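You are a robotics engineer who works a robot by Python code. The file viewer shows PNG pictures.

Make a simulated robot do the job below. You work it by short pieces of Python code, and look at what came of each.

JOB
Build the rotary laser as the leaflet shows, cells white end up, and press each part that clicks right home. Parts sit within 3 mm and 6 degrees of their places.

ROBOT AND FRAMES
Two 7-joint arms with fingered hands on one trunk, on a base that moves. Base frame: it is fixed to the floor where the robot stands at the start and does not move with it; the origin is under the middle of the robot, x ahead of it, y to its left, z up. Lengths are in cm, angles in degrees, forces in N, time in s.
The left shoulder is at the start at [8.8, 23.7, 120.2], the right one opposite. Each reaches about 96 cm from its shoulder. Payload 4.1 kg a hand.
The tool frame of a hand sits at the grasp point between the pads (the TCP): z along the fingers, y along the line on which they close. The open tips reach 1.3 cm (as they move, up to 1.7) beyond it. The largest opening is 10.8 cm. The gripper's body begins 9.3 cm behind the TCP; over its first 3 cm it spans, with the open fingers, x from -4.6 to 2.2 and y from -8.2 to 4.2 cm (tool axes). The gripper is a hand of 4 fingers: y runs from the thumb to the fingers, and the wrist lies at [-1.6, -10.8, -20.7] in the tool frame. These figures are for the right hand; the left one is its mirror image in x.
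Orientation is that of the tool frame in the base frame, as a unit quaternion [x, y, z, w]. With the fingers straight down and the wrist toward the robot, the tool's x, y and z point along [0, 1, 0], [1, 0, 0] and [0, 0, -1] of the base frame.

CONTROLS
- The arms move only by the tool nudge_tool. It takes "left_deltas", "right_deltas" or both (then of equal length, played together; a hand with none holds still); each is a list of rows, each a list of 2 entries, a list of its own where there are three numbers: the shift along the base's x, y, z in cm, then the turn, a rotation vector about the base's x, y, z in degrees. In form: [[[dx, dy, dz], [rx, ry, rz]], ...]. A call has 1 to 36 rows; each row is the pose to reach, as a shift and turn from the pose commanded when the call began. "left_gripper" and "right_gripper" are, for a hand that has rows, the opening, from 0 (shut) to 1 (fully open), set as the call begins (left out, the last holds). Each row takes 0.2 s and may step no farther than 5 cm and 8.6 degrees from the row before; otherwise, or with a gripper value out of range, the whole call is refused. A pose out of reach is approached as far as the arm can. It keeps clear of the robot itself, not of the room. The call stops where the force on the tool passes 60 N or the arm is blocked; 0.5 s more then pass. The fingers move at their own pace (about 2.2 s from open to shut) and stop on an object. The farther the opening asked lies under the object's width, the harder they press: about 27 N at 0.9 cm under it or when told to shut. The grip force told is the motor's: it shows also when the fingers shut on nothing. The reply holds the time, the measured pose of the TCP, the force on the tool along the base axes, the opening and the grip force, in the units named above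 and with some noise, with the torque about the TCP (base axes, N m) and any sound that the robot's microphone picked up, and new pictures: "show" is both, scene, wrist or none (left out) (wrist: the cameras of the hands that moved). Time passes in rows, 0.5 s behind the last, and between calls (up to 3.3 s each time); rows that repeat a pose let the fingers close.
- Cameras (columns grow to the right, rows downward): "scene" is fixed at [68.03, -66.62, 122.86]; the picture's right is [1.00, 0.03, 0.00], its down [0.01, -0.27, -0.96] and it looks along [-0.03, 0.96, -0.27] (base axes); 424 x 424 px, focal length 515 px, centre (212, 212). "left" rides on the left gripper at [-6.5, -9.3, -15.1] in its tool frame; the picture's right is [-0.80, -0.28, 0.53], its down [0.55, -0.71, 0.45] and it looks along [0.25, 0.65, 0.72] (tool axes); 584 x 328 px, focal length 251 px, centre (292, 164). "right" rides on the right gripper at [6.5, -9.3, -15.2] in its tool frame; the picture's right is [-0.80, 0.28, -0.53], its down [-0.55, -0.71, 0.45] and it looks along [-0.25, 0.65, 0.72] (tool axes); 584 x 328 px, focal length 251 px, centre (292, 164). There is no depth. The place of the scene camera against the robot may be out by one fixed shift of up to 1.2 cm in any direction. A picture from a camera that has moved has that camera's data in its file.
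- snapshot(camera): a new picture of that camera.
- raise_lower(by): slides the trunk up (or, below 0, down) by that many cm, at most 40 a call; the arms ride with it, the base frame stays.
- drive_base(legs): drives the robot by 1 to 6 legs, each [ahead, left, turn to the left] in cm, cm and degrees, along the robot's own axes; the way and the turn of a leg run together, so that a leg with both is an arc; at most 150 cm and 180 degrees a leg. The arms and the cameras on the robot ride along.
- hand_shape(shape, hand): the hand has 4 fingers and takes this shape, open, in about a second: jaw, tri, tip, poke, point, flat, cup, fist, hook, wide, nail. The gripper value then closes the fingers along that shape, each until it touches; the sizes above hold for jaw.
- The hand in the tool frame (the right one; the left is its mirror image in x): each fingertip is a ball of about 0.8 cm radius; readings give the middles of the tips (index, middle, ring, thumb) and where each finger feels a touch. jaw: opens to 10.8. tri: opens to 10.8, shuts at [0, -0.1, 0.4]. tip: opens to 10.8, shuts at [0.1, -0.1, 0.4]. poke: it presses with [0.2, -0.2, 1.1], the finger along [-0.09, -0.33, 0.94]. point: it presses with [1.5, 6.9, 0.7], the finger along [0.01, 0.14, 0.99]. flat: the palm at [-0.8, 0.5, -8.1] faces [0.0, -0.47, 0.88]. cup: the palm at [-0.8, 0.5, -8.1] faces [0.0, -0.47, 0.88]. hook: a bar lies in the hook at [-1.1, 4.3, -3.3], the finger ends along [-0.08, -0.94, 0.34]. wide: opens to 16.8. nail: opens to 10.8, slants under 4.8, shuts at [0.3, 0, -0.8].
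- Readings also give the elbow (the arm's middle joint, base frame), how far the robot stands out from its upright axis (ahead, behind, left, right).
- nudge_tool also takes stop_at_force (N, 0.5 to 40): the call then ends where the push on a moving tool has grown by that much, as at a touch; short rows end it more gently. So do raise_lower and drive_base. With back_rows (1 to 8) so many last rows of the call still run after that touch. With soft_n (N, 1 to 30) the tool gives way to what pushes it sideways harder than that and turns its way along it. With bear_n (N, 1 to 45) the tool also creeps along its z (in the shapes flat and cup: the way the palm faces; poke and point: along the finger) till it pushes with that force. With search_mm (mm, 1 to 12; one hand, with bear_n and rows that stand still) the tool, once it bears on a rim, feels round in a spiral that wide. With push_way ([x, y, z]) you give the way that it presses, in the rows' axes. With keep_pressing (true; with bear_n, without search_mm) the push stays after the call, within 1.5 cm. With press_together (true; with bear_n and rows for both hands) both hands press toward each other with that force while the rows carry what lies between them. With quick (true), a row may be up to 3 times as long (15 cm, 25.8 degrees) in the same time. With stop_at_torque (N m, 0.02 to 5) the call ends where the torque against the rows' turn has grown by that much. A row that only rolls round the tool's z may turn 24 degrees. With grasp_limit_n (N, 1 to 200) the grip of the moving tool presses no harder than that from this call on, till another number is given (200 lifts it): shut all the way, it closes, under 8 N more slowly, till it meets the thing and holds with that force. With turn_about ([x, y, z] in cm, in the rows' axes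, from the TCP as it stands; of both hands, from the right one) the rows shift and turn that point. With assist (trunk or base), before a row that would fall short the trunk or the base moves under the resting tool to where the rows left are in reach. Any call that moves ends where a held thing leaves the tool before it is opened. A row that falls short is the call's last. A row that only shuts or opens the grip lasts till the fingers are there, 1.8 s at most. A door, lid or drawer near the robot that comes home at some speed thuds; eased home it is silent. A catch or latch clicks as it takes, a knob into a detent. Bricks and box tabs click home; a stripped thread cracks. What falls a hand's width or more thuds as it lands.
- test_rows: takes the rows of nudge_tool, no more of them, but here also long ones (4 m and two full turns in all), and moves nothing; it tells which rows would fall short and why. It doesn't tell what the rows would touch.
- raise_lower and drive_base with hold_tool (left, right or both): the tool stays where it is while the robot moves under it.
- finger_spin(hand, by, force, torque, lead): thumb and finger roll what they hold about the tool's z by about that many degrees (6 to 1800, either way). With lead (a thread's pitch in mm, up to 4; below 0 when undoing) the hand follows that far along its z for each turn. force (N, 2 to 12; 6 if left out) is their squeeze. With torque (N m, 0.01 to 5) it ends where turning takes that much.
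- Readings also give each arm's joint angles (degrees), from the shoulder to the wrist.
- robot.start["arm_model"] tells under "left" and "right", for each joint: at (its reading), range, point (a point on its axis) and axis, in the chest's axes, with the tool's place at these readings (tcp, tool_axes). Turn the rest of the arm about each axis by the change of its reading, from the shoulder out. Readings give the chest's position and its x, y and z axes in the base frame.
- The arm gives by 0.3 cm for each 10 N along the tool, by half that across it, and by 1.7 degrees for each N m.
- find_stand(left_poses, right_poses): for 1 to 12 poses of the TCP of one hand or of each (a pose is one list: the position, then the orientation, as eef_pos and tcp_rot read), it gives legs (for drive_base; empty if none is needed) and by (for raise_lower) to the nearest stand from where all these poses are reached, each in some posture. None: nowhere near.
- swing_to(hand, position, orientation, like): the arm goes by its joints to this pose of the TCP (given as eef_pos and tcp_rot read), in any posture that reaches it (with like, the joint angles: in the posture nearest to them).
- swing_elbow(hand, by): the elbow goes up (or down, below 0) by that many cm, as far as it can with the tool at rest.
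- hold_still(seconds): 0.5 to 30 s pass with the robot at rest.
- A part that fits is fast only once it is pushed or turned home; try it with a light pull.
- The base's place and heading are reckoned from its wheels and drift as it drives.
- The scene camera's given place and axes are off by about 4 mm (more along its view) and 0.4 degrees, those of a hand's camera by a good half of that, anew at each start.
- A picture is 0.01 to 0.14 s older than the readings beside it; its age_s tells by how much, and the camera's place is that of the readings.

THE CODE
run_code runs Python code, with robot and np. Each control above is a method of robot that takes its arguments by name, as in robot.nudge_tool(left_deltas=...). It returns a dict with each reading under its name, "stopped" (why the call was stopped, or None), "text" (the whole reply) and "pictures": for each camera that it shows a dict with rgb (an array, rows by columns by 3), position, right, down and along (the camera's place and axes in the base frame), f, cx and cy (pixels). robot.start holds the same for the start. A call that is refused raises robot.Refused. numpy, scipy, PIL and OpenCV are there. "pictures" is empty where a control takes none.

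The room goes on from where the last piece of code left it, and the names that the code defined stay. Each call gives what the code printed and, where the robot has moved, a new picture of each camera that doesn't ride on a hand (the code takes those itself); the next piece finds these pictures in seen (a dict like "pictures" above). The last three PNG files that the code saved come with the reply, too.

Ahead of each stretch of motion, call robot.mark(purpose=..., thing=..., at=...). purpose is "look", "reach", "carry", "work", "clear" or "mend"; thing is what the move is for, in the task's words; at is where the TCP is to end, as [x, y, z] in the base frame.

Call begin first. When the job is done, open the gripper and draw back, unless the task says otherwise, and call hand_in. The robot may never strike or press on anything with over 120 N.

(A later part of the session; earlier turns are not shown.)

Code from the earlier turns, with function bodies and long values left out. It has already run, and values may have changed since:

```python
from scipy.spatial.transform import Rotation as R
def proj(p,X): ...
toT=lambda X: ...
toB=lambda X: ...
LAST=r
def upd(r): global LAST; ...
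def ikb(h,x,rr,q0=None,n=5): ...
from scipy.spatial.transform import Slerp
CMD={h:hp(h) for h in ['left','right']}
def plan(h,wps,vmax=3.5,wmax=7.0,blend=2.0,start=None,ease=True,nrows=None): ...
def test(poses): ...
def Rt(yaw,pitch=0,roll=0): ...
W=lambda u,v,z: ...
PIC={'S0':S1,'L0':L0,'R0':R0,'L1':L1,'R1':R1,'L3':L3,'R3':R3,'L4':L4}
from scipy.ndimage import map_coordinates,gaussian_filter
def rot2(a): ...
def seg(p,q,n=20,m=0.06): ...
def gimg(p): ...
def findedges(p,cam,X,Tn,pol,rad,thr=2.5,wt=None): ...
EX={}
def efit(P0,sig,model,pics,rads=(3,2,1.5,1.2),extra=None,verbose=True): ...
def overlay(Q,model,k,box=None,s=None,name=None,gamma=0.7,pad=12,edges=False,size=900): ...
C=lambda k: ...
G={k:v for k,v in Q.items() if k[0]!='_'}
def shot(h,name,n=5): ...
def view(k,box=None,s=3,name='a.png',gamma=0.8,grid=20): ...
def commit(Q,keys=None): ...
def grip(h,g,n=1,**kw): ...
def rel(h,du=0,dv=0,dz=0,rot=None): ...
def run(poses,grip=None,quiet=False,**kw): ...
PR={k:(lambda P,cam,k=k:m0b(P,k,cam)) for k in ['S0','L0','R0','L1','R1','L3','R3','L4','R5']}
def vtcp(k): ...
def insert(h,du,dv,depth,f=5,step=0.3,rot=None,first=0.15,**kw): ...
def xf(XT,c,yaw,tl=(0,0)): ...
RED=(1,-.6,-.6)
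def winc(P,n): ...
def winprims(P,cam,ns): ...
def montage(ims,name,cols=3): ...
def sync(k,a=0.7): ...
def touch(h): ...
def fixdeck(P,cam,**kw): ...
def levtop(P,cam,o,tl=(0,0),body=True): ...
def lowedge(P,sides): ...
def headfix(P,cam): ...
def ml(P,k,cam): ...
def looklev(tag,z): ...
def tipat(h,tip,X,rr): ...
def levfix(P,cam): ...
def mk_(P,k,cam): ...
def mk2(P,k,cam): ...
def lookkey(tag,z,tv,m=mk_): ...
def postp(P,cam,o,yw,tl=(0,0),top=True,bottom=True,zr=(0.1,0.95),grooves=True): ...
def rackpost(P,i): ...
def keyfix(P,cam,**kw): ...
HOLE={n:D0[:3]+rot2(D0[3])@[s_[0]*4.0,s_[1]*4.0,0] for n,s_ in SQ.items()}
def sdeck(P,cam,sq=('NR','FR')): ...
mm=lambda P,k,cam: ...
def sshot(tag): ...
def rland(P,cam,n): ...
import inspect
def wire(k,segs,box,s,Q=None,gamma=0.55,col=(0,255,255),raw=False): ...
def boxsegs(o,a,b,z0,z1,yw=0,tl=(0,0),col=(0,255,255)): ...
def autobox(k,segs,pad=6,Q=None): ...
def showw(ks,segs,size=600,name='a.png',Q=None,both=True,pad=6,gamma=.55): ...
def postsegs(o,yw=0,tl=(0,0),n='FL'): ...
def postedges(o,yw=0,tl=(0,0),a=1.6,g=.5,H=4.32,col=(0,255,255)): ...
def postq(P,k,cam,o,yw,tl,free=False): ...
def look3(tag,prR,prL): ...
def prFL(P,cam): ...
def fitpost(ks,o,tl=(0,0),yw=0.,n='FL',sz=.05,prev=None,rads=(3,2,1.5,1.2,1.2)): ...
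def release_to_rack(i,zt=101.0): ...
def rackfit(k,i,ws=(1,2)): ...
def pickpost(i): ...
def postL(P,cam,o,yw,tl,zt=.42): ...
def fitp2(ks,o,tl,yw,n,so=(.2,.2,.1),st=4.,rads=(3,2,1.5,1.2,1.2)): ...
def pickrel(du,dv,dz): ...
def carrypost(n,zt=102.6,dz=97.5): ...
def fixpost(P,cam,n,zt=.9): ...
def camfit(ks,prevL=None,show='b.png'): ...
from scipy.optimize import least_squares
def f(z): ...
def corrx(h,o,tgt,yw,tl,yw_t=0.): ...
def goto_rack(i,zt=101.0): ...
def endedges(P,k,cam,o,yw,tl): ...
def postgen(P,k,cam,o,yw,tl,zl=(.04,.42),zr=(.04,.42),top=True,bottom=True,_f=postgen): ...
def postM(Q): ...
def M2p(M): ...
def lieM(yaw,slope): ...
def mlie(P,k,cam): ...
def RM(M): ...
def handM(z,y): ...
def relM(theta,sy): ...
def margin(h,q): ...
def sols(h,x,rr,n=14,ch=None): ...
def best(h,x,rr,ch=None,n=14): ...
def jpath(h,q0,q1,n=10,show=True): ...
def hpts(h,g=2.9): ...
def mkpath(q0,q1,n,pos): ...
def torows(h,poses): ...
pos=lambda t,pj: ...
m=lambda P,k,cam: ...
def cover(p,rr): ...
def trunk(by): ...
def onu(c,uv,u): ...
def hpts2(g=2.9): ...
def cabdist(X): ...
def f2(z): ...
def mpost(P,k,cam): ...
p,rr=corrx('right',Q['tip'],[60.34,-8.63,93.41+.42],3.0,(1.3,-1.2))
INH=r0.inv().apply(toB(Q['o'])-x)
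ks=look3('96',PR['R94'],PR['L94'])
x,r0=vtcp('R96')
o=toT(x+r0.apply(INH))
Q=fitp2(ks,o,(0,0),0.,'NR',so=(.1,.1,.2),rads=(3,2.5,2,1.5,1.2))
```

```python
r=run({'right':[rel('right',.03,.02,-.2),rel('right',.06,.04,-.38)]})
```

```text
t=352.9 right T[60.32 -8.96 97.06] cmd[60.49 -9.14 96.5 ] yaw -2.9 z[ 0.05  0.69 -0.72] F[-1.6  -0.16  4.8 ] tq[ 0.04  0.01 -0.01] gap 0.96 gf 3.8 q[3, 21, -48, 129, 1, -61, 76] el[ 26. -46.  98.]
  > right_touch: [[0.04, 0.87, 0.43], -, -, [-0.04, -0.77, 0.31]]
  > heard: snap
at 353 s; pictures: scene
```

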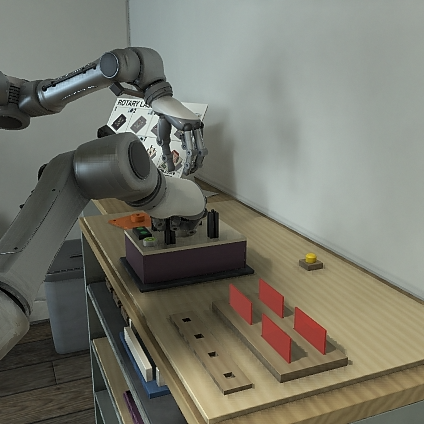

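```python
r=run({'right':[rel('right',-.02,0,.2),rel('right',-.03,0,.36),rel('right',-.03,0,.46),rel('right',-.03,0,.46)]});print(LAST['right_fingertips'])
```

```text
t=354.0 right T[60.37 -8.94 97.27] cmd[60.46 -9.14 96.96] yaw -2.9 z[ 0.05  0.69 -0.72] F[ 0.06 -2.33 -2.2 ] tq[-0.    0.04 -0.01] gap 0.87 gf 2.9 q[3, 21, -48, 130, 1, -62, 76] el[ 26. -46.  98.]
  > right_touch: [[0.18, 0.84, 0.45], -, -, [0.0, -0.75, 0.33]]
[[0.09, 1.35, 0.56], [-0.86, -0.25, -5.82], [-2.68, -0.69, -6.62], [-0.01, -1.4, 0.3]]
at 354 s; pictures: scene
```

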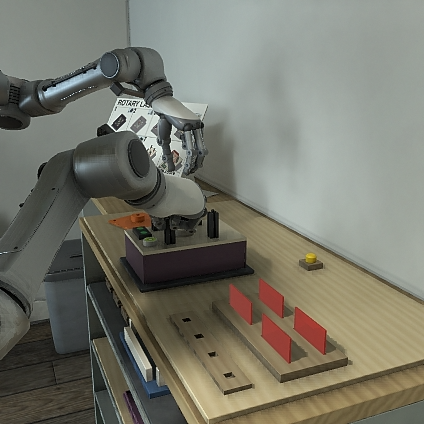

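```python
robot.mark(purpose="clear",thing="the last post",at=(CMD['right'][0]+toB([0,-4,4])).tolist())
r=run({'right':[rel('right',0,-.03,-.06)]*3},grip={'right':.27});print(LAST['right_fingertips'])
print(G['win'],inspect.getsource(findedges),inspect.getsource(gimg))
c,cr=CMD['right'];cT=toT(c)
for yw_ in(0,90):
  for p in[(69.87,-27.4,95),(64.86,-37.8,90.7),(64.34,-.6,97),(68.34,-4.6,101)]:
    print(yw_,p,ikb('right',toB(p),Rt(yw_),n=8)[0].round())
```

```text
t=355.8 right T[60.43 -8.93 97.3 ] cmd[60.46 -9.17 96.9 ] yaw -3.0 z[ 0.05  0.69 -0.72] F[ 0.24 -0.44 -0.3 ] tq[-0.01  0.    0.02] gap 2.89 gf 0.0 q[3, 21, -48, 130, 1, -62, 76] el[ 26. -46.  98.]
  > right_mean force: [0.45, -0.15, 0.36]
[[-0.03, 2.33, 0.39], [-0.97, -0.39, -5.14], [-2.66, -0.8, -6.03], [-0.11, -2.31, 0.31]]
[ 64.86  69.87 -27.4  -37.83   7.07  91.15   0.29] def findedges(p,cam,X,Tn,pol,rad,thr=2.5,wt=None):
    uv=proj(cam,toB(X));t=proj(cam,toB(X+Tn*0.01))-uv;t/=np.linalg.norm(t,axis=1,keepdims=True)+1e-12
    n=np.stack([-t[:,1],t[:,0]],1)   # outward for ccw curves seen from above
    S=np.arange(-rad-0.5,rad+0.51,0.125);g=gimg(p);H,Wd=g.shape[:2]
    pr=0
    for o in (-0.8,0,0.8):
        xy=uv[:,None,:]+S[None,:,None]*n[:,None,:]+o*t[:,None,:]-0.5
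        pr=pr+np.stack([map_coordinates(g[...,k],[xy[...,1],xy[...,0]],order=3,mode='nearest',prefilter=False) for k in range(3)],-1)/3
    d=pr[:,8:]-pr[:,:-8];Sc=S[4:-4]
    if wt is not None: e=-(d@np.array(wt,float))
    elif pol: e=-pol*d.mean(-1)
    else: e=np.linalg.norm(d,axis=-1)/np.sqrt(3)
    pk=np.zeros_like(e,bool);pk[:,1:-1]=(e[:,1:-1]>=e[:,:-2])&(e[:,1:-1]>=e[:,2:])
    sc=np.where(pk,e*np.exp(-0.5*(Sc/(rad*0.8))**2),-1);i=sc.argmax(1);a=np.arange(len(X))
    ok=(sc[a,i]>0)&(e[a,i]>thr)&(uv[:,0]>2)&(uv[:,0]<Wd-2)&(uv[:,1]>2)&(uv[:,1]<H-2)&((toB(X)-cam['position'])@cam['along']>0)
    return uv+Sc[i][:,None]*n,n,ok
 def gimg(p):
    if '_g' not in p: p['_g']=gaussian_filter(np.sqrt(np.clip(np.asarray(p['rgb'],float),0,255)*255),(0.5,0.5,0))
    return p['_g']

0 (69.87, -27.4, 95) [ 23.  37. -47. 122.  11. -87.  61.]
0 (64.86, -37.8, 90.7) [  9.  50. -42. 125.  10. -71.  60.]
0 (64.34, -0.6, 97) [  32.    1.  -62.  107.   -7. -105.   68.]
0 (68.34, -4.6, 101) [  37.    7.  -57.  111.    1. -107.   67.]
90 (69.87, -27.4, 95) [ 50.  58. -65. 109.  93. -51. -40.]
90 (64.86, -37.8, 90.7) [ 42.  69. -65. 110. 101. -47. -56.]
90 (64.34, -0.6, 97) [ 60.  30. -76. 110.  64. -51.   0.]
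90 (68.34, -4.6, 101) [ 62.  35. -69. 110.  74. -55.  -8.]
at 356 s; pictures: scene
```

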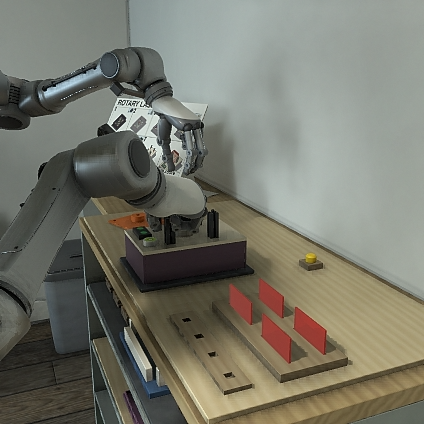

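```python
wc=winc(G,2)
robot.mark(purpose="reach",thing="a red window",at=W(wc[0],wc[1],90.75).tolist())
sl=Slerp([0,1],R.concatenate([cr,Rt(0)]))
ps=plan('right',[(toB(cT+[0,-2.3,2.6]),cr,1.5),(W(63,-17,101),sl(.45),3.5),(W(wc[0],wc[1],97),Rt(0))],vmax=3.5,wmax=7)
test({'right':ps});r=run({'right':ps})
r=robot.hand_shape(shape='tri',hand='right');upd(r)
r=run({'right':plan('right',[(W(wc[0],wc[1],93.4),Rt(0))],nrows=8)},grip={'right':.18});print(LAST['right_fingertips'])
shot('right','R97');shot('left','L97');sshot('97')
view('R97',(0,60,400,328),3,'a.png',gamma=.75);view('L97',None,3,'b.png')
```

```text
11 rows: every row is in reach
right fingertips at the last pose, as now bent (base frame): [[76.9, 4.5, 96.8], [74.8, 2.5, 102.3], [75.1, 0.7, 103.2], [72.7, 2.5, 96.9]]
t=358.6 right T[ 69.71 -27.21  97.39] cmd[ 69.87 -27.4   97.  ] yaw -0.1 z[-0.01  0.   -1.  ] F[ 0.02 -1.43 -0.1 ] tq[0.04 0.01 0.  ] gap 2.89 gf 0.1 q[25, 38, -47, 126, 13, -90, 63] el[ 40. -55. 108.]
t=361.7 right T[ 69.65 -27.25  93.64] cmd[ 69.87 -27.4   93.4 ] yaw -0.1 z[-0.01  0.   -1.  ] F[ 0.19 -0.3  -0.2 ] tq[ 0.01 -0.01 -0.02] gap 2.06 gf 0.0 q[22, 38, -49, 122, 9, -85, 62] el[ 38. -55. 106.]
[[1.0, 1.87, 0.44], [-0.89, 1.78, 0.27], [-2.66, -0.8, -6.03], [-0.08, -1.98, 0.24]]
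at 362 s; pictures: scene, a.png, b.png
```

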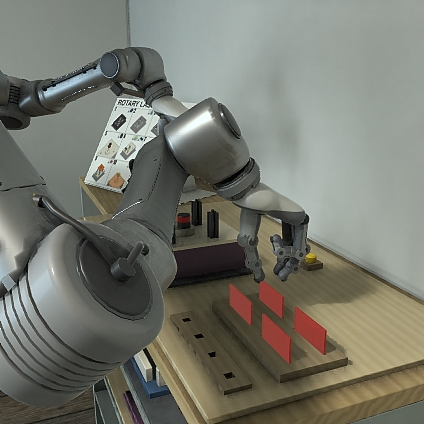

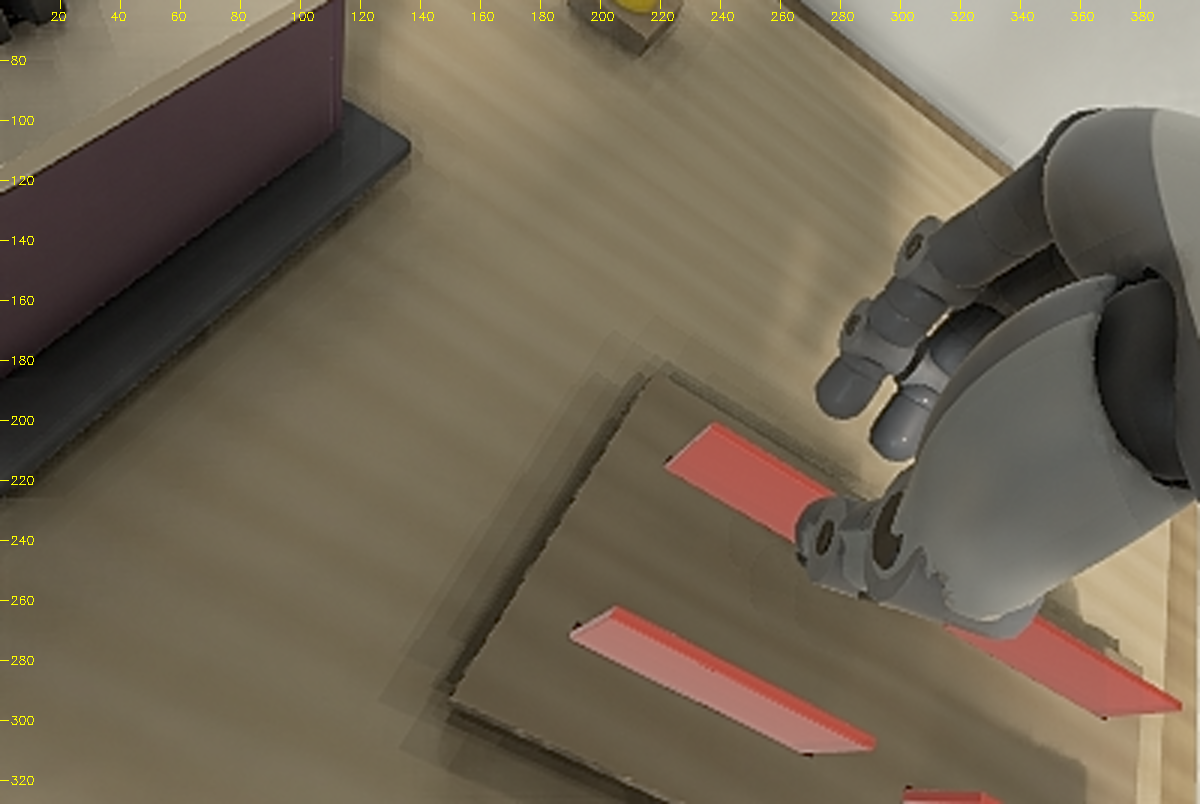

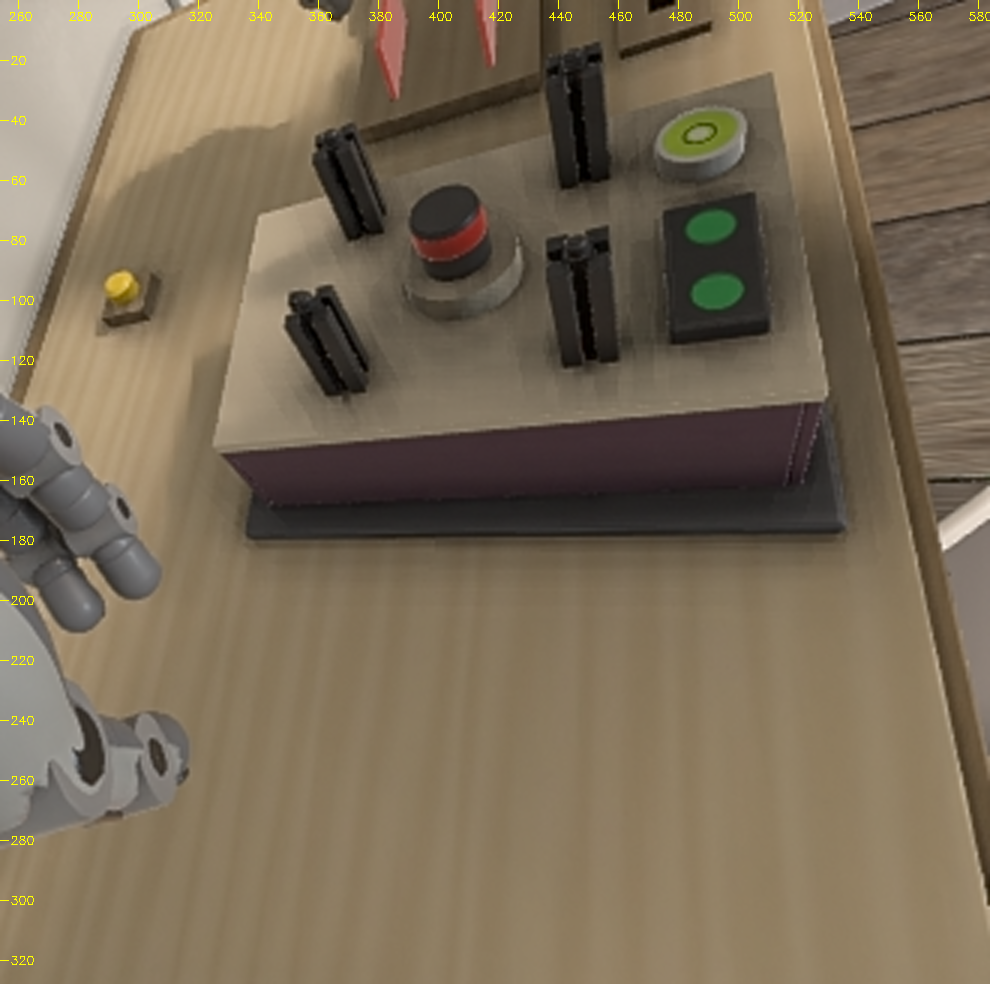

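```python
def winfit(k,ns,extra=lambda P,cam:[]):
    m=lambda P,k_,cam:winprims(P,cam,ns)+extra(P,cam)
    Q=efit({**G,'ex'+k:np.zeros(6)},{'ex'+k:[.12]*3+[.12]*3},m,[k],rads=(4,3,2,1.5,1.2));commit(Q,['ex'+k])
    overlay(Q,m,k,name='a.png',size=1000);x,rr=vtcp(k);print('vTCP',toT(x),toT(np.degrees((rr*Rt(0).inv()).as_rotvec())));return Q
Q=winfit('R97',(1,2,4),lambda P,cam:lowedge(P,(3,)))
```

```text
edges 57 median |res| px 0.24
   exR97 [-0.   -0.03  0.02 -0.01  0.06 -0.02] +- [0.04 0.04 0.03 0.1  0.11 0.09]
vTCP [ 69.89 -27.25  93.57] [-0.02  0.26  0.  ]
at 362 s; pictures: a.png
```

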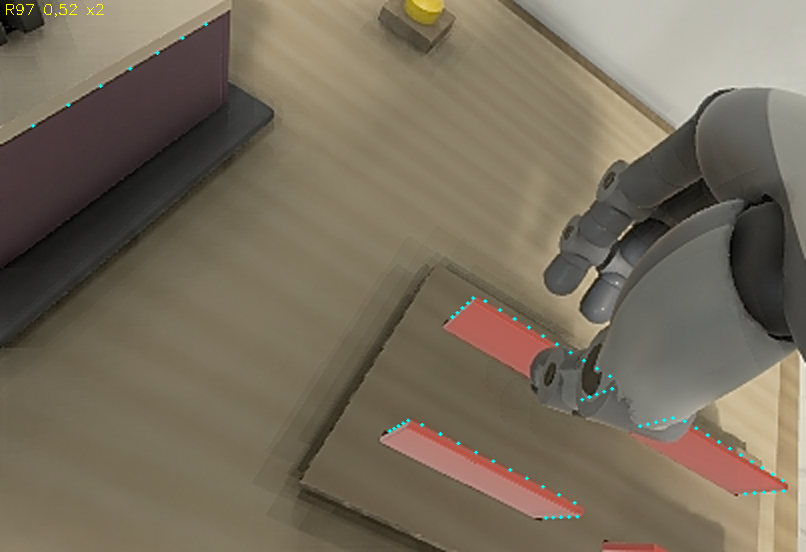

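```python
sync('R97',1.0)
def pickwin(n,dz=90.75,lim=6):
    wc=winc(G,n)
    run({'right':plan('right',[(W(wc[0]+.03,wc[1],dz),Rt(0))],vmax=1.2,blend=1)},stop_at_force=4)
    assert not LAST['stopped']
    grip('right',0.0,n=5,grasp_limit_n=lim);print(LAST['right_fingertips'])
pickwin(2)
shot('right','R98');sshot('98')
montage([view('R98',(200,150,340,290),6,'a.png'),view('S98',(230,230,330,330),8,'a.png')],'a.png')
```

```text
sync right [0.02 0.14 0.17] [-0.02  0.26  0.  ]
t=363.2 right T[ 69.95 -27.34  90.95] cmd[ 69.9  -27.4   90.75] yaw -0.1 z[-0.01  0.   -1.  ] F[-0.39 -0.38 -0.2 ] tq[-0.02  0.01 -0.01] gap 2.0 gf 0.0 q[21, 37, -50, 118, 7, -81, 62] el[ 37. -54. 106.]
t=365.2 right T[ 69.95 -27.35  90.98] cmd[ 69.9  -27.4   90.75] yaw -0.0 z[-0.  0. -1.] F[-0.79 -0.3   1.  ] tq[0.02 0.01 0.  ] gap 0.0 gf 6.2 q[21, 37, -50, 118, 7, -81, 62] el[ 37. -54. 106.]
  > right_mean force: [0.18, 0.02, 0.36]
  > right_touch: [[0.95, 0.08, 0.48], [-0.95, 0.12, 0.37], -, [0.04, -0.21, 0.4]]
[[0.97, 0.68, 0.51], [-0.96, 0.85, 0.39], [-2.68, -0.71, -6.76], [0.14, -0.72, 0.33]]
at 365 s; pictures: scene, a.png
```

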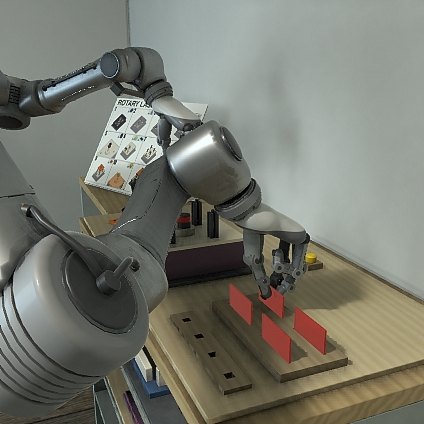

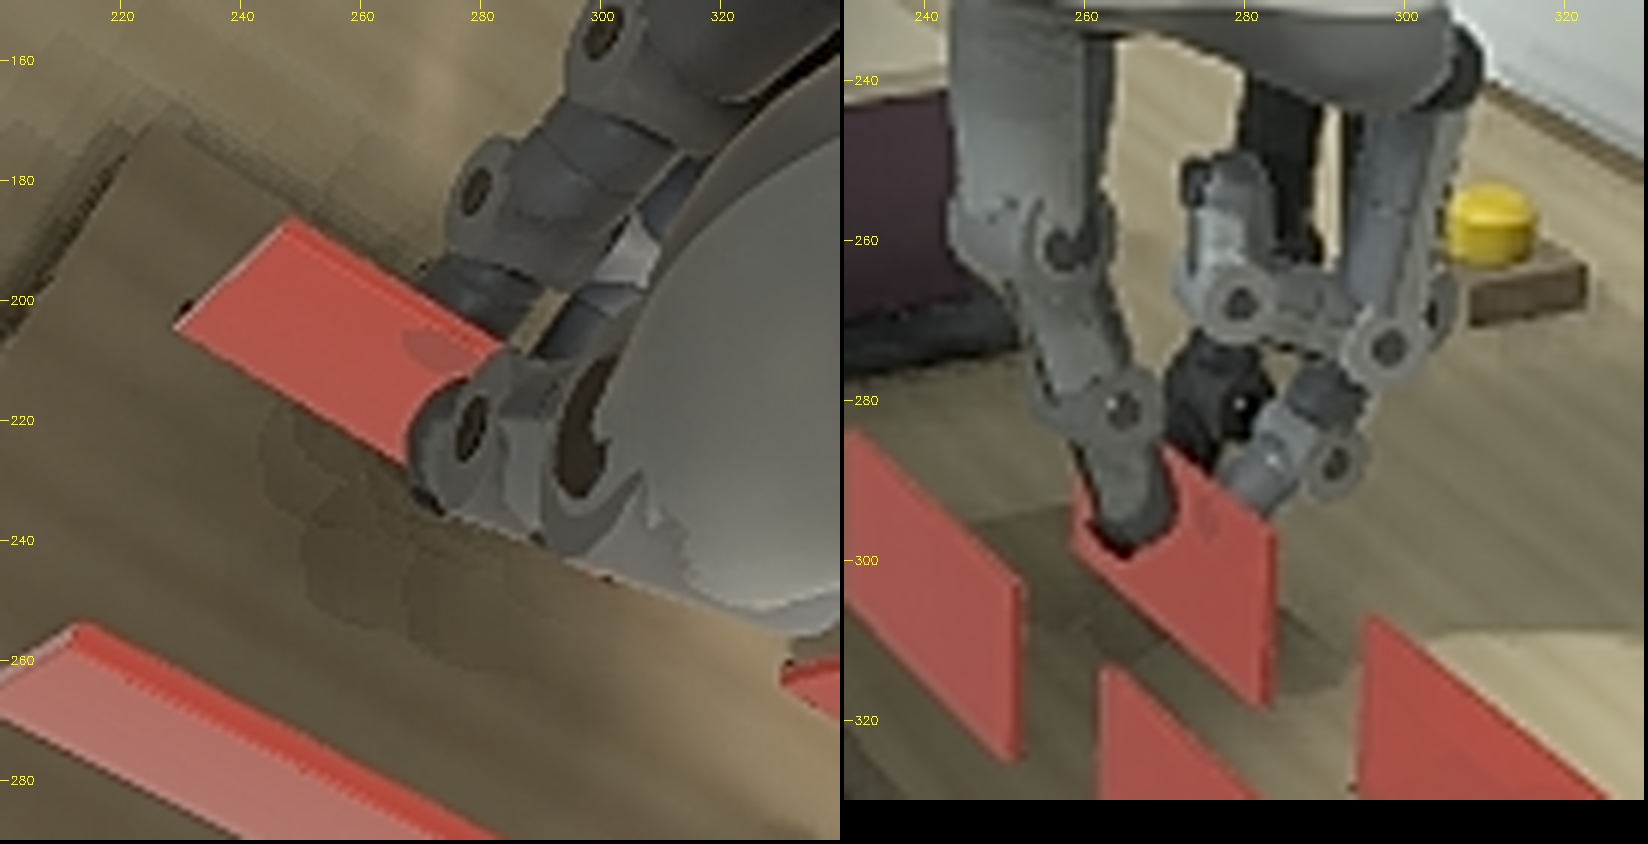

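```python
def carrywin(n,tu,tv,yaw=0,zh=102.3,zt=104.2):
    c,cr=CMD['right'];u,v,z=toT(c);R1=Rt(yaw);sl=Slerp([0,1],R.concatenate([cr,R1]))
    robot.mark(purpose="carry",thing="a red window",at=W(tu,tv,97.3).tolist())
    wp=[(W(u,v,92.6),cr,1.0),(W(u,v,97),cr,3),(W(u+(tu-u)*.3,v+(tv-v)*.3,zt),sl(.4),4),(W(tu,tv,zt),R1),(W(tu,tv,zh),R1,1.2)]
    ps=plan('right',wp,vmax=4.2,wmax=7.5,blend=2);t=test({'right':ps});assert 'every row' in t['text']
    return run({'right':ps})
r=carrywin(2,68.37,-4.6);print(LAST['right_fingertips'])
shot('right','R99');shot('left','L99');sshot('99')
view('R99',(100,100,400,328),4,'a.png',gamma=.7);view('L99',(290,0,500,160),6,'b.png',gamma=.7)
```

```text
14 rows: every row is in reach
right fingertips at the last pose, as now bent (base frame): [[64.4, 24.8, 101.9], [65.2, 23.1, 102.0], [64.6, 20.9, 109.2], [63.4, 23.4, 102.0]]
t=368.5 right T[ 68.18  -4.41 102.55] cmd[ 68.37  -4.6  102.3 ] yaw -0.0 z[-0.01  0.   -1.  ] F[-0.11 -0.5   0.  ] tq[ 0.02 -0.02  0.01] gap 0.0 gf 6.0 q[45, 13, -62, 115, 11, -109, 78] el[ 51. -36. 109.]
  > right_touch: [[0.89, 0.05, 0.45], [-0.92, 0.23, 0.47], -, [0.09, -0.19, 0.37]]
[[1.06, 0.54, 0.57], [-0.96, 0.85, 0.39], [-2.68, -0.41, -7.03], [0.14, -0.72, 0.33]]
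at 368 s; pictures: scene, a.png, b.png
```

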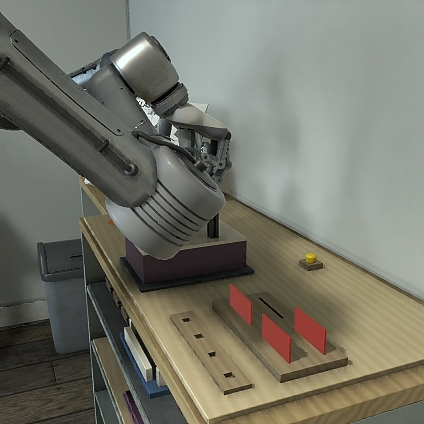

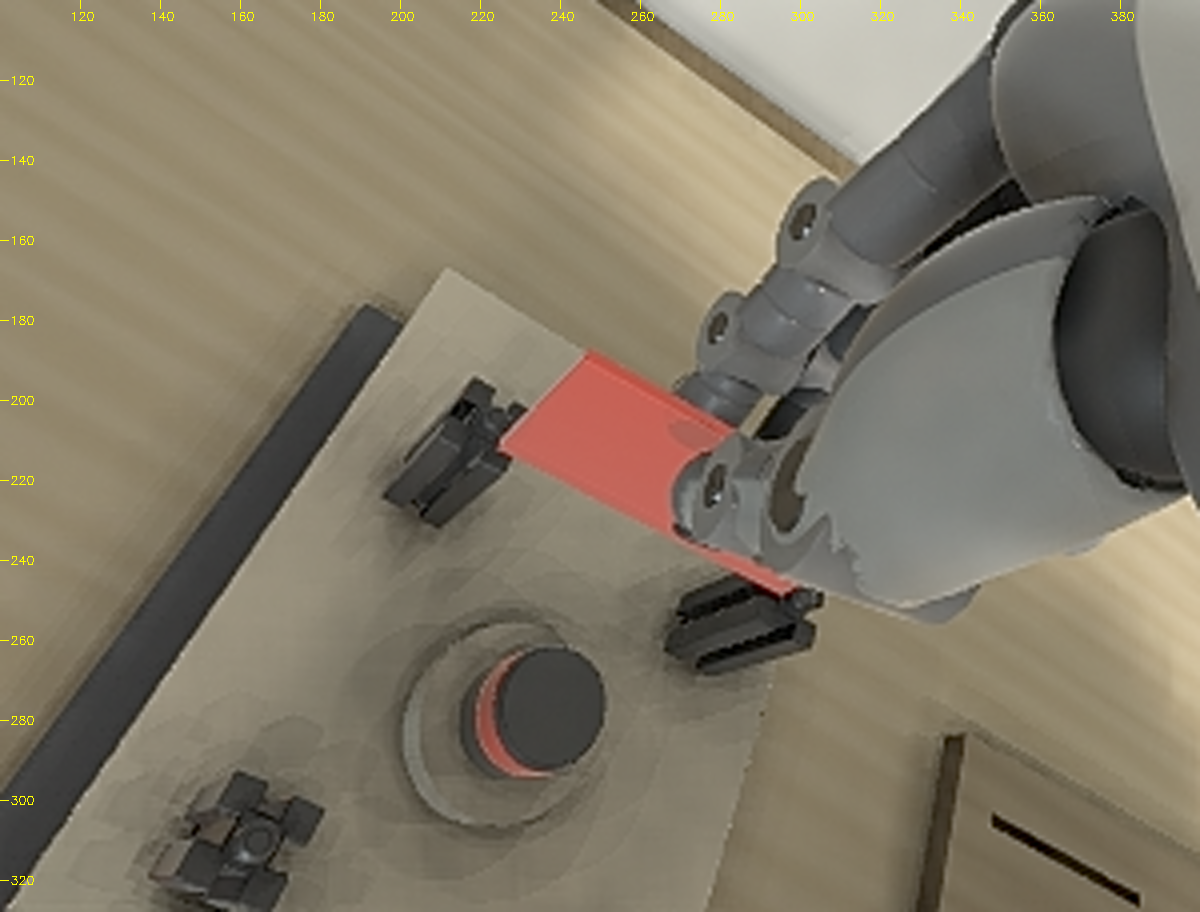

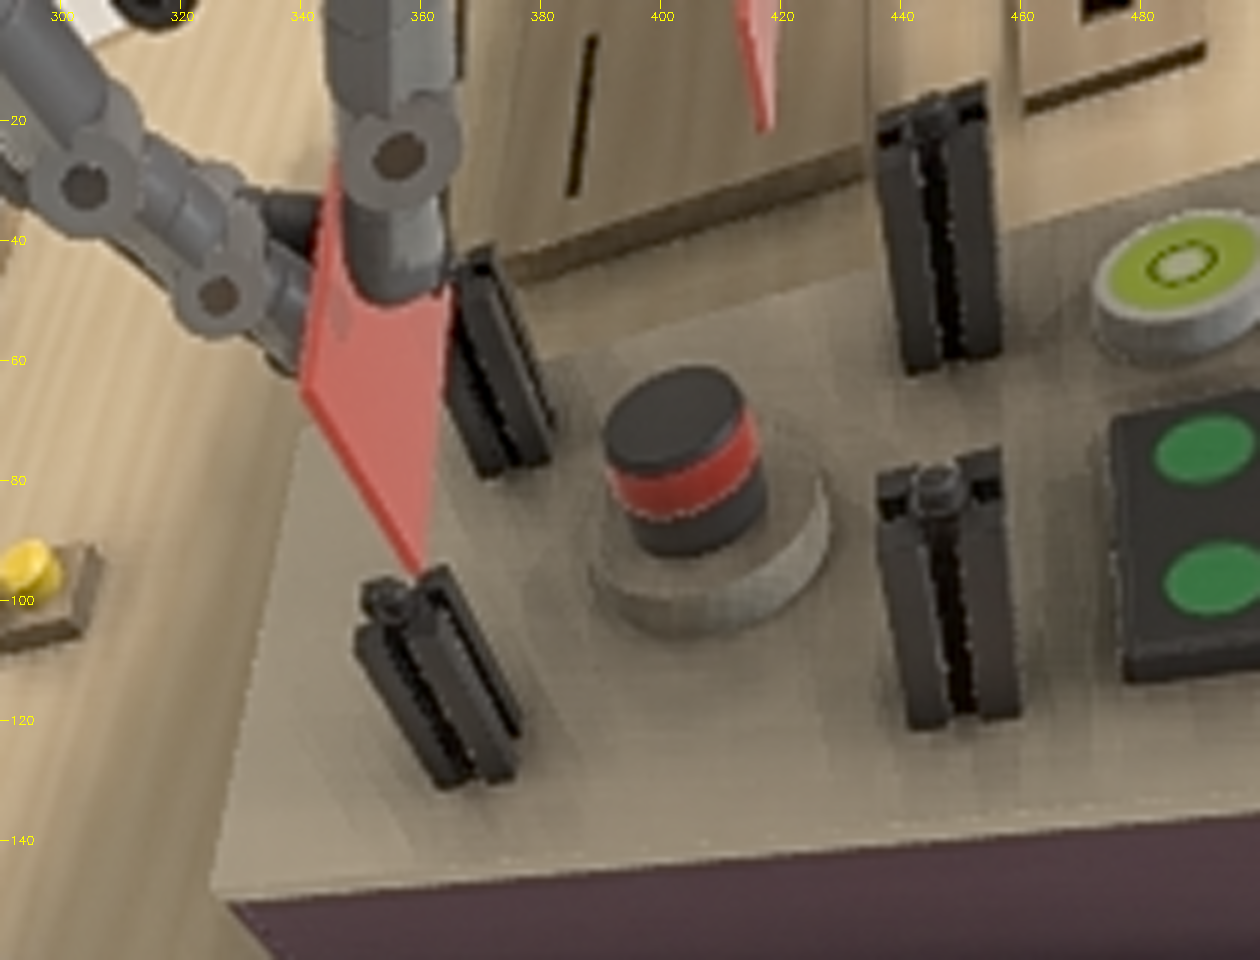

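```python
G['ps']=np.zeros((4,2));G['pz']=np.array([0.05]);PN=['FL','NL','FR','NR']
def postO(P,n): return HOLE[n]+[*P['ps'][PN.index(n)],P['pz'][0]]
def fixpost(P,cam,n,zt=.9,top=True):
    return postp({**P,'pd':[P['pg'][0],.5,P['pg'][3]]},cam,postO(P,n),0,zr=(.05,zt),top=top)
def deckedge(a,b,z=93.24,n=10): return ('de',seg([*a,z],[*b,z],n),0)
PR['R99']=lambda P,cam:fixpost(P,cam,'FL')+fixpost(P,cam,'FR',top=False)+fixpost(P,cam,'NL')+headfix(P,cam)+[deckedge((73.84,-1.5),(73.84,1.7)),deckedge((73.5,1.9),(59,1.9),n=18),deckedge((61,-11.1),(66.5,-11.1))]
PR['L99']=lambda P,cam:fixdeck(P,cam,sides=(0,))+lowedge(P,(1,))+keyfix(P,cam)+levfix(P,cam)+sum([fixpost(P,cam,n) for n in PN],[])+headfix(P,cam)
PR['L97']=PR['L99']
camfit(['R99','L99'],'L96',show=None);camfit(['L97'],'L96',show=None)
kk=['R99','L99','L97','R94','R77','R69','R64']
mm=lambda P,k,cam:PR[k](P,cam)
Q=efit({**G,**{'ex'+k:EX[k].copy() for k in kk}},{'ps':.04*np.ones((4,2)).ravel().reshape(4,2)[0,0],'pz':.1,'pg':[.03,.001,.001,.1],**{'ex'+k:[.08]*3+[.1]*3 for k in kk}},mm,kk,rads=(2,1.5,1.2)) if False else None
G['ps']=np.zeros(8)
def postO(P,n): i=PN.index(n);return HOLE[n]+[*P['ps'][2*i:2*i+2],P['pz'][0]]
Q=efit({**G,**{'ex'+k:EX[k].copy() for k in kk}},{'ps':.04,'pz':.1,'pg':[.03,.001,.001,.1],**{'ex'+k:[.08]*3+[.1]*3 for k in kk}},mm,kk,rads=(2,1.5,1.2))
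montage([overlay(Q,mm,k,size=950) for k in ['R99','L99']],'a.png')
```

```text
edges 509 median |res| px 0.25
   exR99 [-0.04  0.09  0.03 -0.05  0.07  0.03] +- [0.04 0.04 0.03 0.08 0.09 0.08]
   exL99 [-0.05  0.15  0.03  0.09 -0.03  0.03] +- [0.04 0.05 0.03 0.08 0.07 0.06]
R99 vTCP [ 68.29  -4.52 102.42] [-0.14  0.1  -0.05]
L99 vTCP [ 69.83  13.2  102.07] [ -0.25  -0.27 -55.21]
edges 345 median |res| px 0.26
   exL97 [-0.04  0.15  0.04  0.07 -0.04  0.02] +- [0.04 0.05 0.03 0.08 0.07 0.07]
L97 vTCP [ 69.83  13.12 102.08] [ -0.2   -0.24 -55.2 ]
edges 1444 median |res| px 0.17
   ps [ 0.   -0.    0.01  0.01  0.   -0.01  0.01 -0.  ] +- [0.01 0.01 0.01 0.01 0.02 0.02 0.01 0.02]
   pz [0.07] +- [0.02]
   pg [1.54 0.41 0.4  4.52] +- [0.01 0.   0.   0.02]
   exR99 [-0.05  0.09  0.03 -0.06  0.1   0.04] +- [0.04 0.04 0.03 0.08 0.08 0.07]
   exL99 [-0.08  0.14  0.02  0.09 -0.03  0.07] +- [0.04 0.04 0.03 0.07 0.07 0.06]
   exL97 [-0.07  0.13  0.02  0.06 -0.04  0.04] +- [0.04 0.04 0.03 0.07 0.07 0.06]
   exR94 [ 0.06  0.02 -0.06 -0.07  0.14  0.05] +- [0.03 0.03 0.03 0.08 0.08 0.07]
   exR77 [ 0.08  0.09  0.05 -0.06  0.06 -0.05] +- [0.03 0.03 0.03 0.08 0.08 0.08]
   exR69 [-0.06  0.06  0.1  -0.06 -0.08 -0.08] +- [0.03 0.03 0.03 0.09 0.09 0.08]
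   exR64 [-0.14 -0.01 -0.13 -0.08 -0.14 -0.06] +- [0.03 0.04 0.03 0.08 0.08 0.07]
at 368 s; pictures: a.png
```

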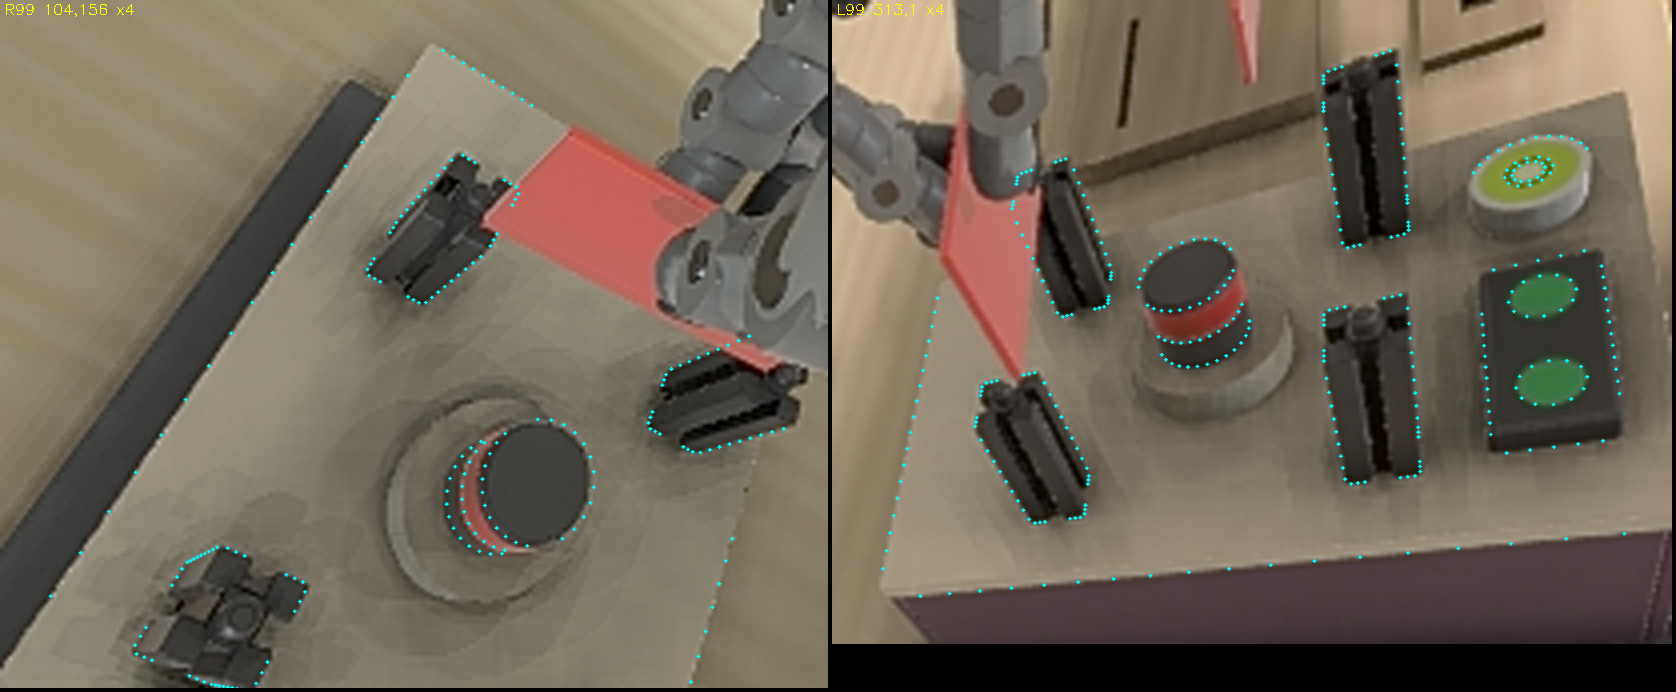

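```python
commit(Q,['ps','pz','pg']+['ex'+k for k in kk]);PT=93.24+G['pz'][0]+G['pg'][3]
from scipy.spatial import ConvexHull
G['wd']=np.array([.29,7.07,4.4])
def wcorners(P,o,yw,tl):
    t,l,hh=P['wd'];k=np.array([[sx*t/2,sy*l/2,z] for z in(0,hh) for sx,sy in [(1,-1),(1,1),(-1,1),(-1,-1)]]);return xf((k,k),o,yw,tl)[0]
def handmask(k):
    """grey fingers and dark posts hide the red plate: keep only edge points with red just inside"""
    p=PIC[k]
    if '_red' not in p:
        a=gaussian_filter(np.asarray(p['rgb'],float),(.7,.7,0));p['_red']=(a[...,0]-a[...,1])/(a.sum(-1)+30)
    return p['_red']
def wingen(P,k,cam,o,yw,tl,use):
    """use: {edge name: (t0,t1)}; names: top, bot, p (+y end), m (-y end). Outline edges only."""
    t,l,hh=P['wd'];M=R.from_rotvec(np.radians([-tl[1],tl[0],0])).as_matrix()@rot2(yw);cl=M.T@(toT(cam['position'])-np.array(o,float));s=np.sign(cl[0]) or 1;L=[]
    E={'top':([0,-l/2,hh],[0,l/2,hh],cl[2]>hh),'bot':([0,-l/2,0],[0,l/2,0],cl[2]<0),'p':([0,l/2,0],[0,l/2,hh],cl[1]>l/2),'m':([0,-l/2,0],[0,-l/2,hh],cl[1]<-l/2)}
    ctr=np.array([0,0,hh/2])
    for nm,rs in use.items():
        a,b,vis=E[nm];x=(-s if vis else s)*t/2;a=np.array(a)+[x,0,0];b=np.array(b)+[x,0,0]
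        for t0,t1 in np.reshape(rs,(-1,2)):
            p,q=a+(b-a)*t0,a+(b-a)*t1
            if np.cross(p-ctr,q-ctr)@(cl-ctr)<0:p,q=q,p
            L.append(('w'+nm,xf(seg(p,q,max(3,int(np.linalg.norm(q-p)*3.5)),0),o,yw,tl),1,RED))
    return L
USE={'R':{'top':(.72,.97),'bot':[(.03,.3),(.45,.97)],'p':(.08,.92)},'L':{'top':[(.05,.25),(.55,.95)],'bot':(.15,.9),'p':(.1,.92)}}
def mwin(P,k,cam): return wingen(P,k,cam,P['o'],P['yw'],P['tl'],USE[k[0]])
def fitwin(ks,o,yw,tl,tgt,so=(.3,.3,.3),sw=None,rads=(4,3,2,1.5),st=4.):
    sg={'o':list(so),'yw':3.,'tl':[st,st]}
    if sw is not None: sg['wd']=sw
    Q=efit({**G,'o':np.array(o,float),'yw':float(yw),'tl':np.array(tl,float)},sg,mwin,ks,rads=rads)
    k=wcorners(Q,Q['o'],Q['yw'],Q['tl']);a,b=(k[0]+k[3])/2,(k[1]+k[2])/2;print('bottom ends',a.round(2),b.round(2),'centre to target',(np.array(tgt)-Q['o'][:2]).round(2),'above posts',round(Q['o'][2]-PT,2))
    montage([overlay(Q,mwin,k_,size=750,gamma=.7,pad=14) for k_ in ks],'a.png');return Q
obs=[('R99',(.145,3.535,4.4),(247.5,187.5)),('R99',(-.145,3.535,0),(224.5,211.8)),('R99',(-.145,-3.535,0),(296.3,249.3)),('L99',(.145,3.535,4.4),(339.8,65.3)),('L99',(0,3.535,0),(359.7,96.7)),('L99',(.145,-3.535,4.4),(345.8,25.8))]
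s=least_squares(f,[68.2,-4.5,98.3,0,0,0]);print(s.x,f(s.x))
Q=fitwin(['R99','L99'],s.x[:3],s.x[3],s.x[4:],[68.34,-4.6],sw=[.02,.02,.2])
```

```text
[68.33 -4.57 97.69  4.61  4.29 -1.07] [ 2.2   0.82 -0.02  1.63 -3.28 -2.1  -0.51  2.6   0.31  0.92 -0.67 -4.27]
Traceback (most recent call last):
  File "code223", line 34, in <module>
    Q=fitwin(['R99','L99'],s.x[:3],s.x[3],s.x[4:],[68.34,-4.6],sw=[.02,.02,.2])
  File "code223", line 29, in fitwin
    Q=efit({**G,'o':np.array(o,float),'yw':float(yw),'tl':np.array(tl,float)},sg,mwin,ks,rads=rads)
  File "code20", line 75, in efit
    r0_=rs(z);w=1/np.sqrt(1+(r0_/max(0.3,rad*0.25))**2)**1.5/0.6
  File "code20", line 72, in rs
    out.append(((proj(cam,toB(X))-e)*n).sum(1)[ok])
                 ~~~~~~~~~~~~~~~~^~
ValueError: operands could not be broadcast together with shapes (37,2) (36,2)
at 368 s; pictures: none, as the robot has not moved
```

```python
def wingen(P,k,cam,o,yw,tl,use):
    t,l,hh=P['wd'];M=R.from_rotvec(np.radians([-tl[1],tl[0],0])).as_matrix()@rot2(yw);cl=M.T@(toT(cam['position'])-np.array(o,float));s=np.sign(cl[0]) or 1;L=[]
    E={'top':([0,-l/2,hh],[0,l/2,hh],cl[2]>hh,7),'bot':([0,-l/2,0],[0,l/2,0],cl[2]<0,7),'p':([0,l/2,0],[0,l/2,hh],cl[1]>l/2,4),'m':([0,-l/2,0],[0,-l/2,hh],cl[1]<-l/2,4)}
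    ctr=np.array([0,0,hh/2])
    for nm,rs in use.items():
        a,b,vis,ln=E[nm];x=(-s if vis else s)*t/2;a=np.array(a)+[x,0,0];b=np.array(b)+[x,0,0]
        for t0,t1 in np.reshape(rs,(-1,2)):
            p,q=a+(b-a)*t0,a+(b-a)*t1
            if np.cross(p-ctr,q-ctr)@(cl-ctr)<0:p,q=q,p
            L.append(('w'+nm,xf(seg(p,q,max(3,int((t1-t0)*ln*3.5)),0),o,yw,tl),1,RED))
    return L
def fH(z): return np.concatenate([proj(C(k),toB(xf((np.array([[p[0],p[1],z[6] if p[2] else 0]]),np.eye(3)[:1]),z[:3],z[3],z[4:6])[0][0]))-uv for k,p,uv in obs])
s=least_squares(fH,[68.2,-4.5,98.3,0,0,0,4.]);print(s.x,fH(s.x));G['wd'][2]=s.x[6]
Q=fitwin(['R99','L99'],s.x[:3],s.x[3],s.x[4:6],[68.34,-4.6],sw=[.02,.02,.2])
```

```text
[68.13 -4.43 98.21  4.78  7.59 -2.35  3.82] [ 1.3   0.72  0.01  0.58 -2.6  -1.75 -0.29  3.05  0.06 -2.29  0.18 -2.35]
edges 66 median |res| px 0.16
   o [68.04 -4.42 98.4 ] +- [0.05 0.07 0.11]
   yw 3.27 +- 0.98
   tl [ 5.48 -1.06] +- [1.51 1.46]
   wd [0.29 7.07 3.95] +- [0.02 0.02 0.15]
bottom ends [68.24 -7.95 98.32] [67.84 -0.89 98.49] centre to target [ 0.3  -0.18] above posts 0.57
at 368 s; pictures: a.png
```

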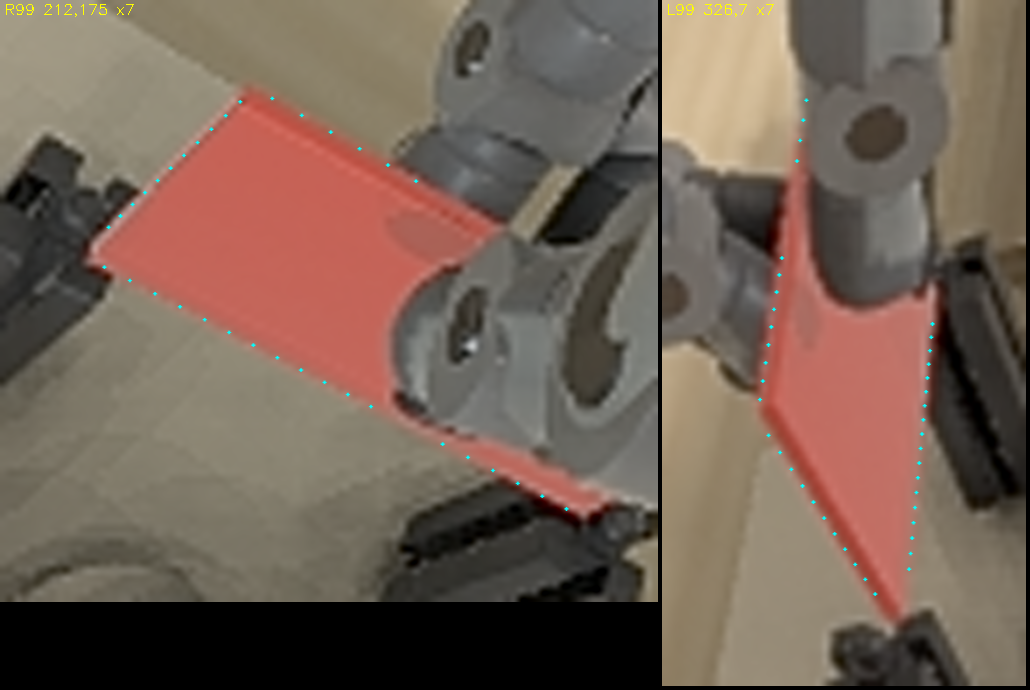

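```python
Q_=winfit('R98',(1,4));x8,r8=vtcp('R98')
USE_=USE;USE={'R':{'top':(.72,.97),'p':(.35,.92)}}
wc=winc(G,2);Hn=4.3;G['wd'][2]=Hn
def topfit(P): return [(P['o'][2]+Hn-91.15)/.02]
Q8=efit({**G,'o':wc-[0,0,Hn],'yw':0.,'tl':np.zeros(2)},{'o':[.05,.08,.02],'yw':1.,'tl':[3,.3]},mwin,['R98'],rads=(3,2,1.5))
top8=Q8['o']+postM(Q8)@[0,0,Hn];print('top centre',top8,'in hand',r8.inv().apply(toB(top8)-x8))
TIN=r8.inv().apply(toB(top8)-x8);USE=USE_
def fitwin(ks,o,yw,tl,tgt,so=(.3,.3,.3),sw=None,rads=(4,3,2,1.5),st=4.,sh=(.08,.1,.05),TINp=None):
    sg={'o':list(so),'yw':3.,'tl':[st,st]}
    if sw is not None: sg['wd']=sw
    x,rr=vtcp(ks[0]);T_=TIN if TINp is None else TINp
    ex=lambda P:(rr.inv().apply(toB(P['o']+postM(P)@[0,0,P['wd'][2]])-x)-T_)/np.array(sh)
    Q=efit({**G,'o':np.array(o,float),'yw':float(yw),'tl':np.array(tl,float)},sg,mwin,ks,rads=rads,extra=ex)
    k=wcorners(Q,Q['o'],Q['yw'],Q['tl']);a,b=(k[0]+k[3])/2,(k[1]+k[2])/2;print('bottom ends',a.round(2),b.round(2),'centre to target',(np.array(tgt)-Q['o'][:2]).round(2),'above posts',round(Q['o'][2]-PT,2),'in hand',(ex(Q)*sh+T_).round(2))
    montage([overlay(Q,mwin,k_,size=750,gamma=.7,pad=14) for k_ in ks],'a.png');return Q
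Q=fitwin(['R99','L99'],Q['o'],Q['yw'],Q['tl'],[68.34,-4.6],sw=[.02,.02,.3],rads=(3,2,1.5))
```

```text
edges 40 median |res| px 0.18
   exR98 [ 0.1  -0.1   0.03  0.05  0.04 -0.04] +- [0.04 0.04 0.05 0.1  0.11 0.09]
vTCP [ 69.94 -27.48  90.95] [-0.02  0.12  0.01]
edges 12 median |res| px 0.16
   o [ 69.87 -27.46  86.85] +- [0.05 0.03 0.02]
   yw 0.1 +- 0.96
   tl [ 1.08 -0.04] +- [0.89 0.29]
top centre [ 69.95 -27.46  91.15] in hand [ 0.02  0.01 -0.2 ]
edges 67 median |res| px 0.14
   o [68.08 -4.48 98.33] +- [0.05 0.05 0.1 ]
   yw 2.81 +- 0.59
   tl [3.07 0.23] +- [0.75 0.86]
   wd [0.29 7.07 4.3 ] +- [0.02 0.02 0.1 ]
bottom ends [68.26 -8.01 98.34] [67.91 -0.95 98.33] centre to target [ 0.26 -0.12] above posts 0.5 in hand [ 0.07  0.02 -0.21]
at 368 s; pictures: a.png
```

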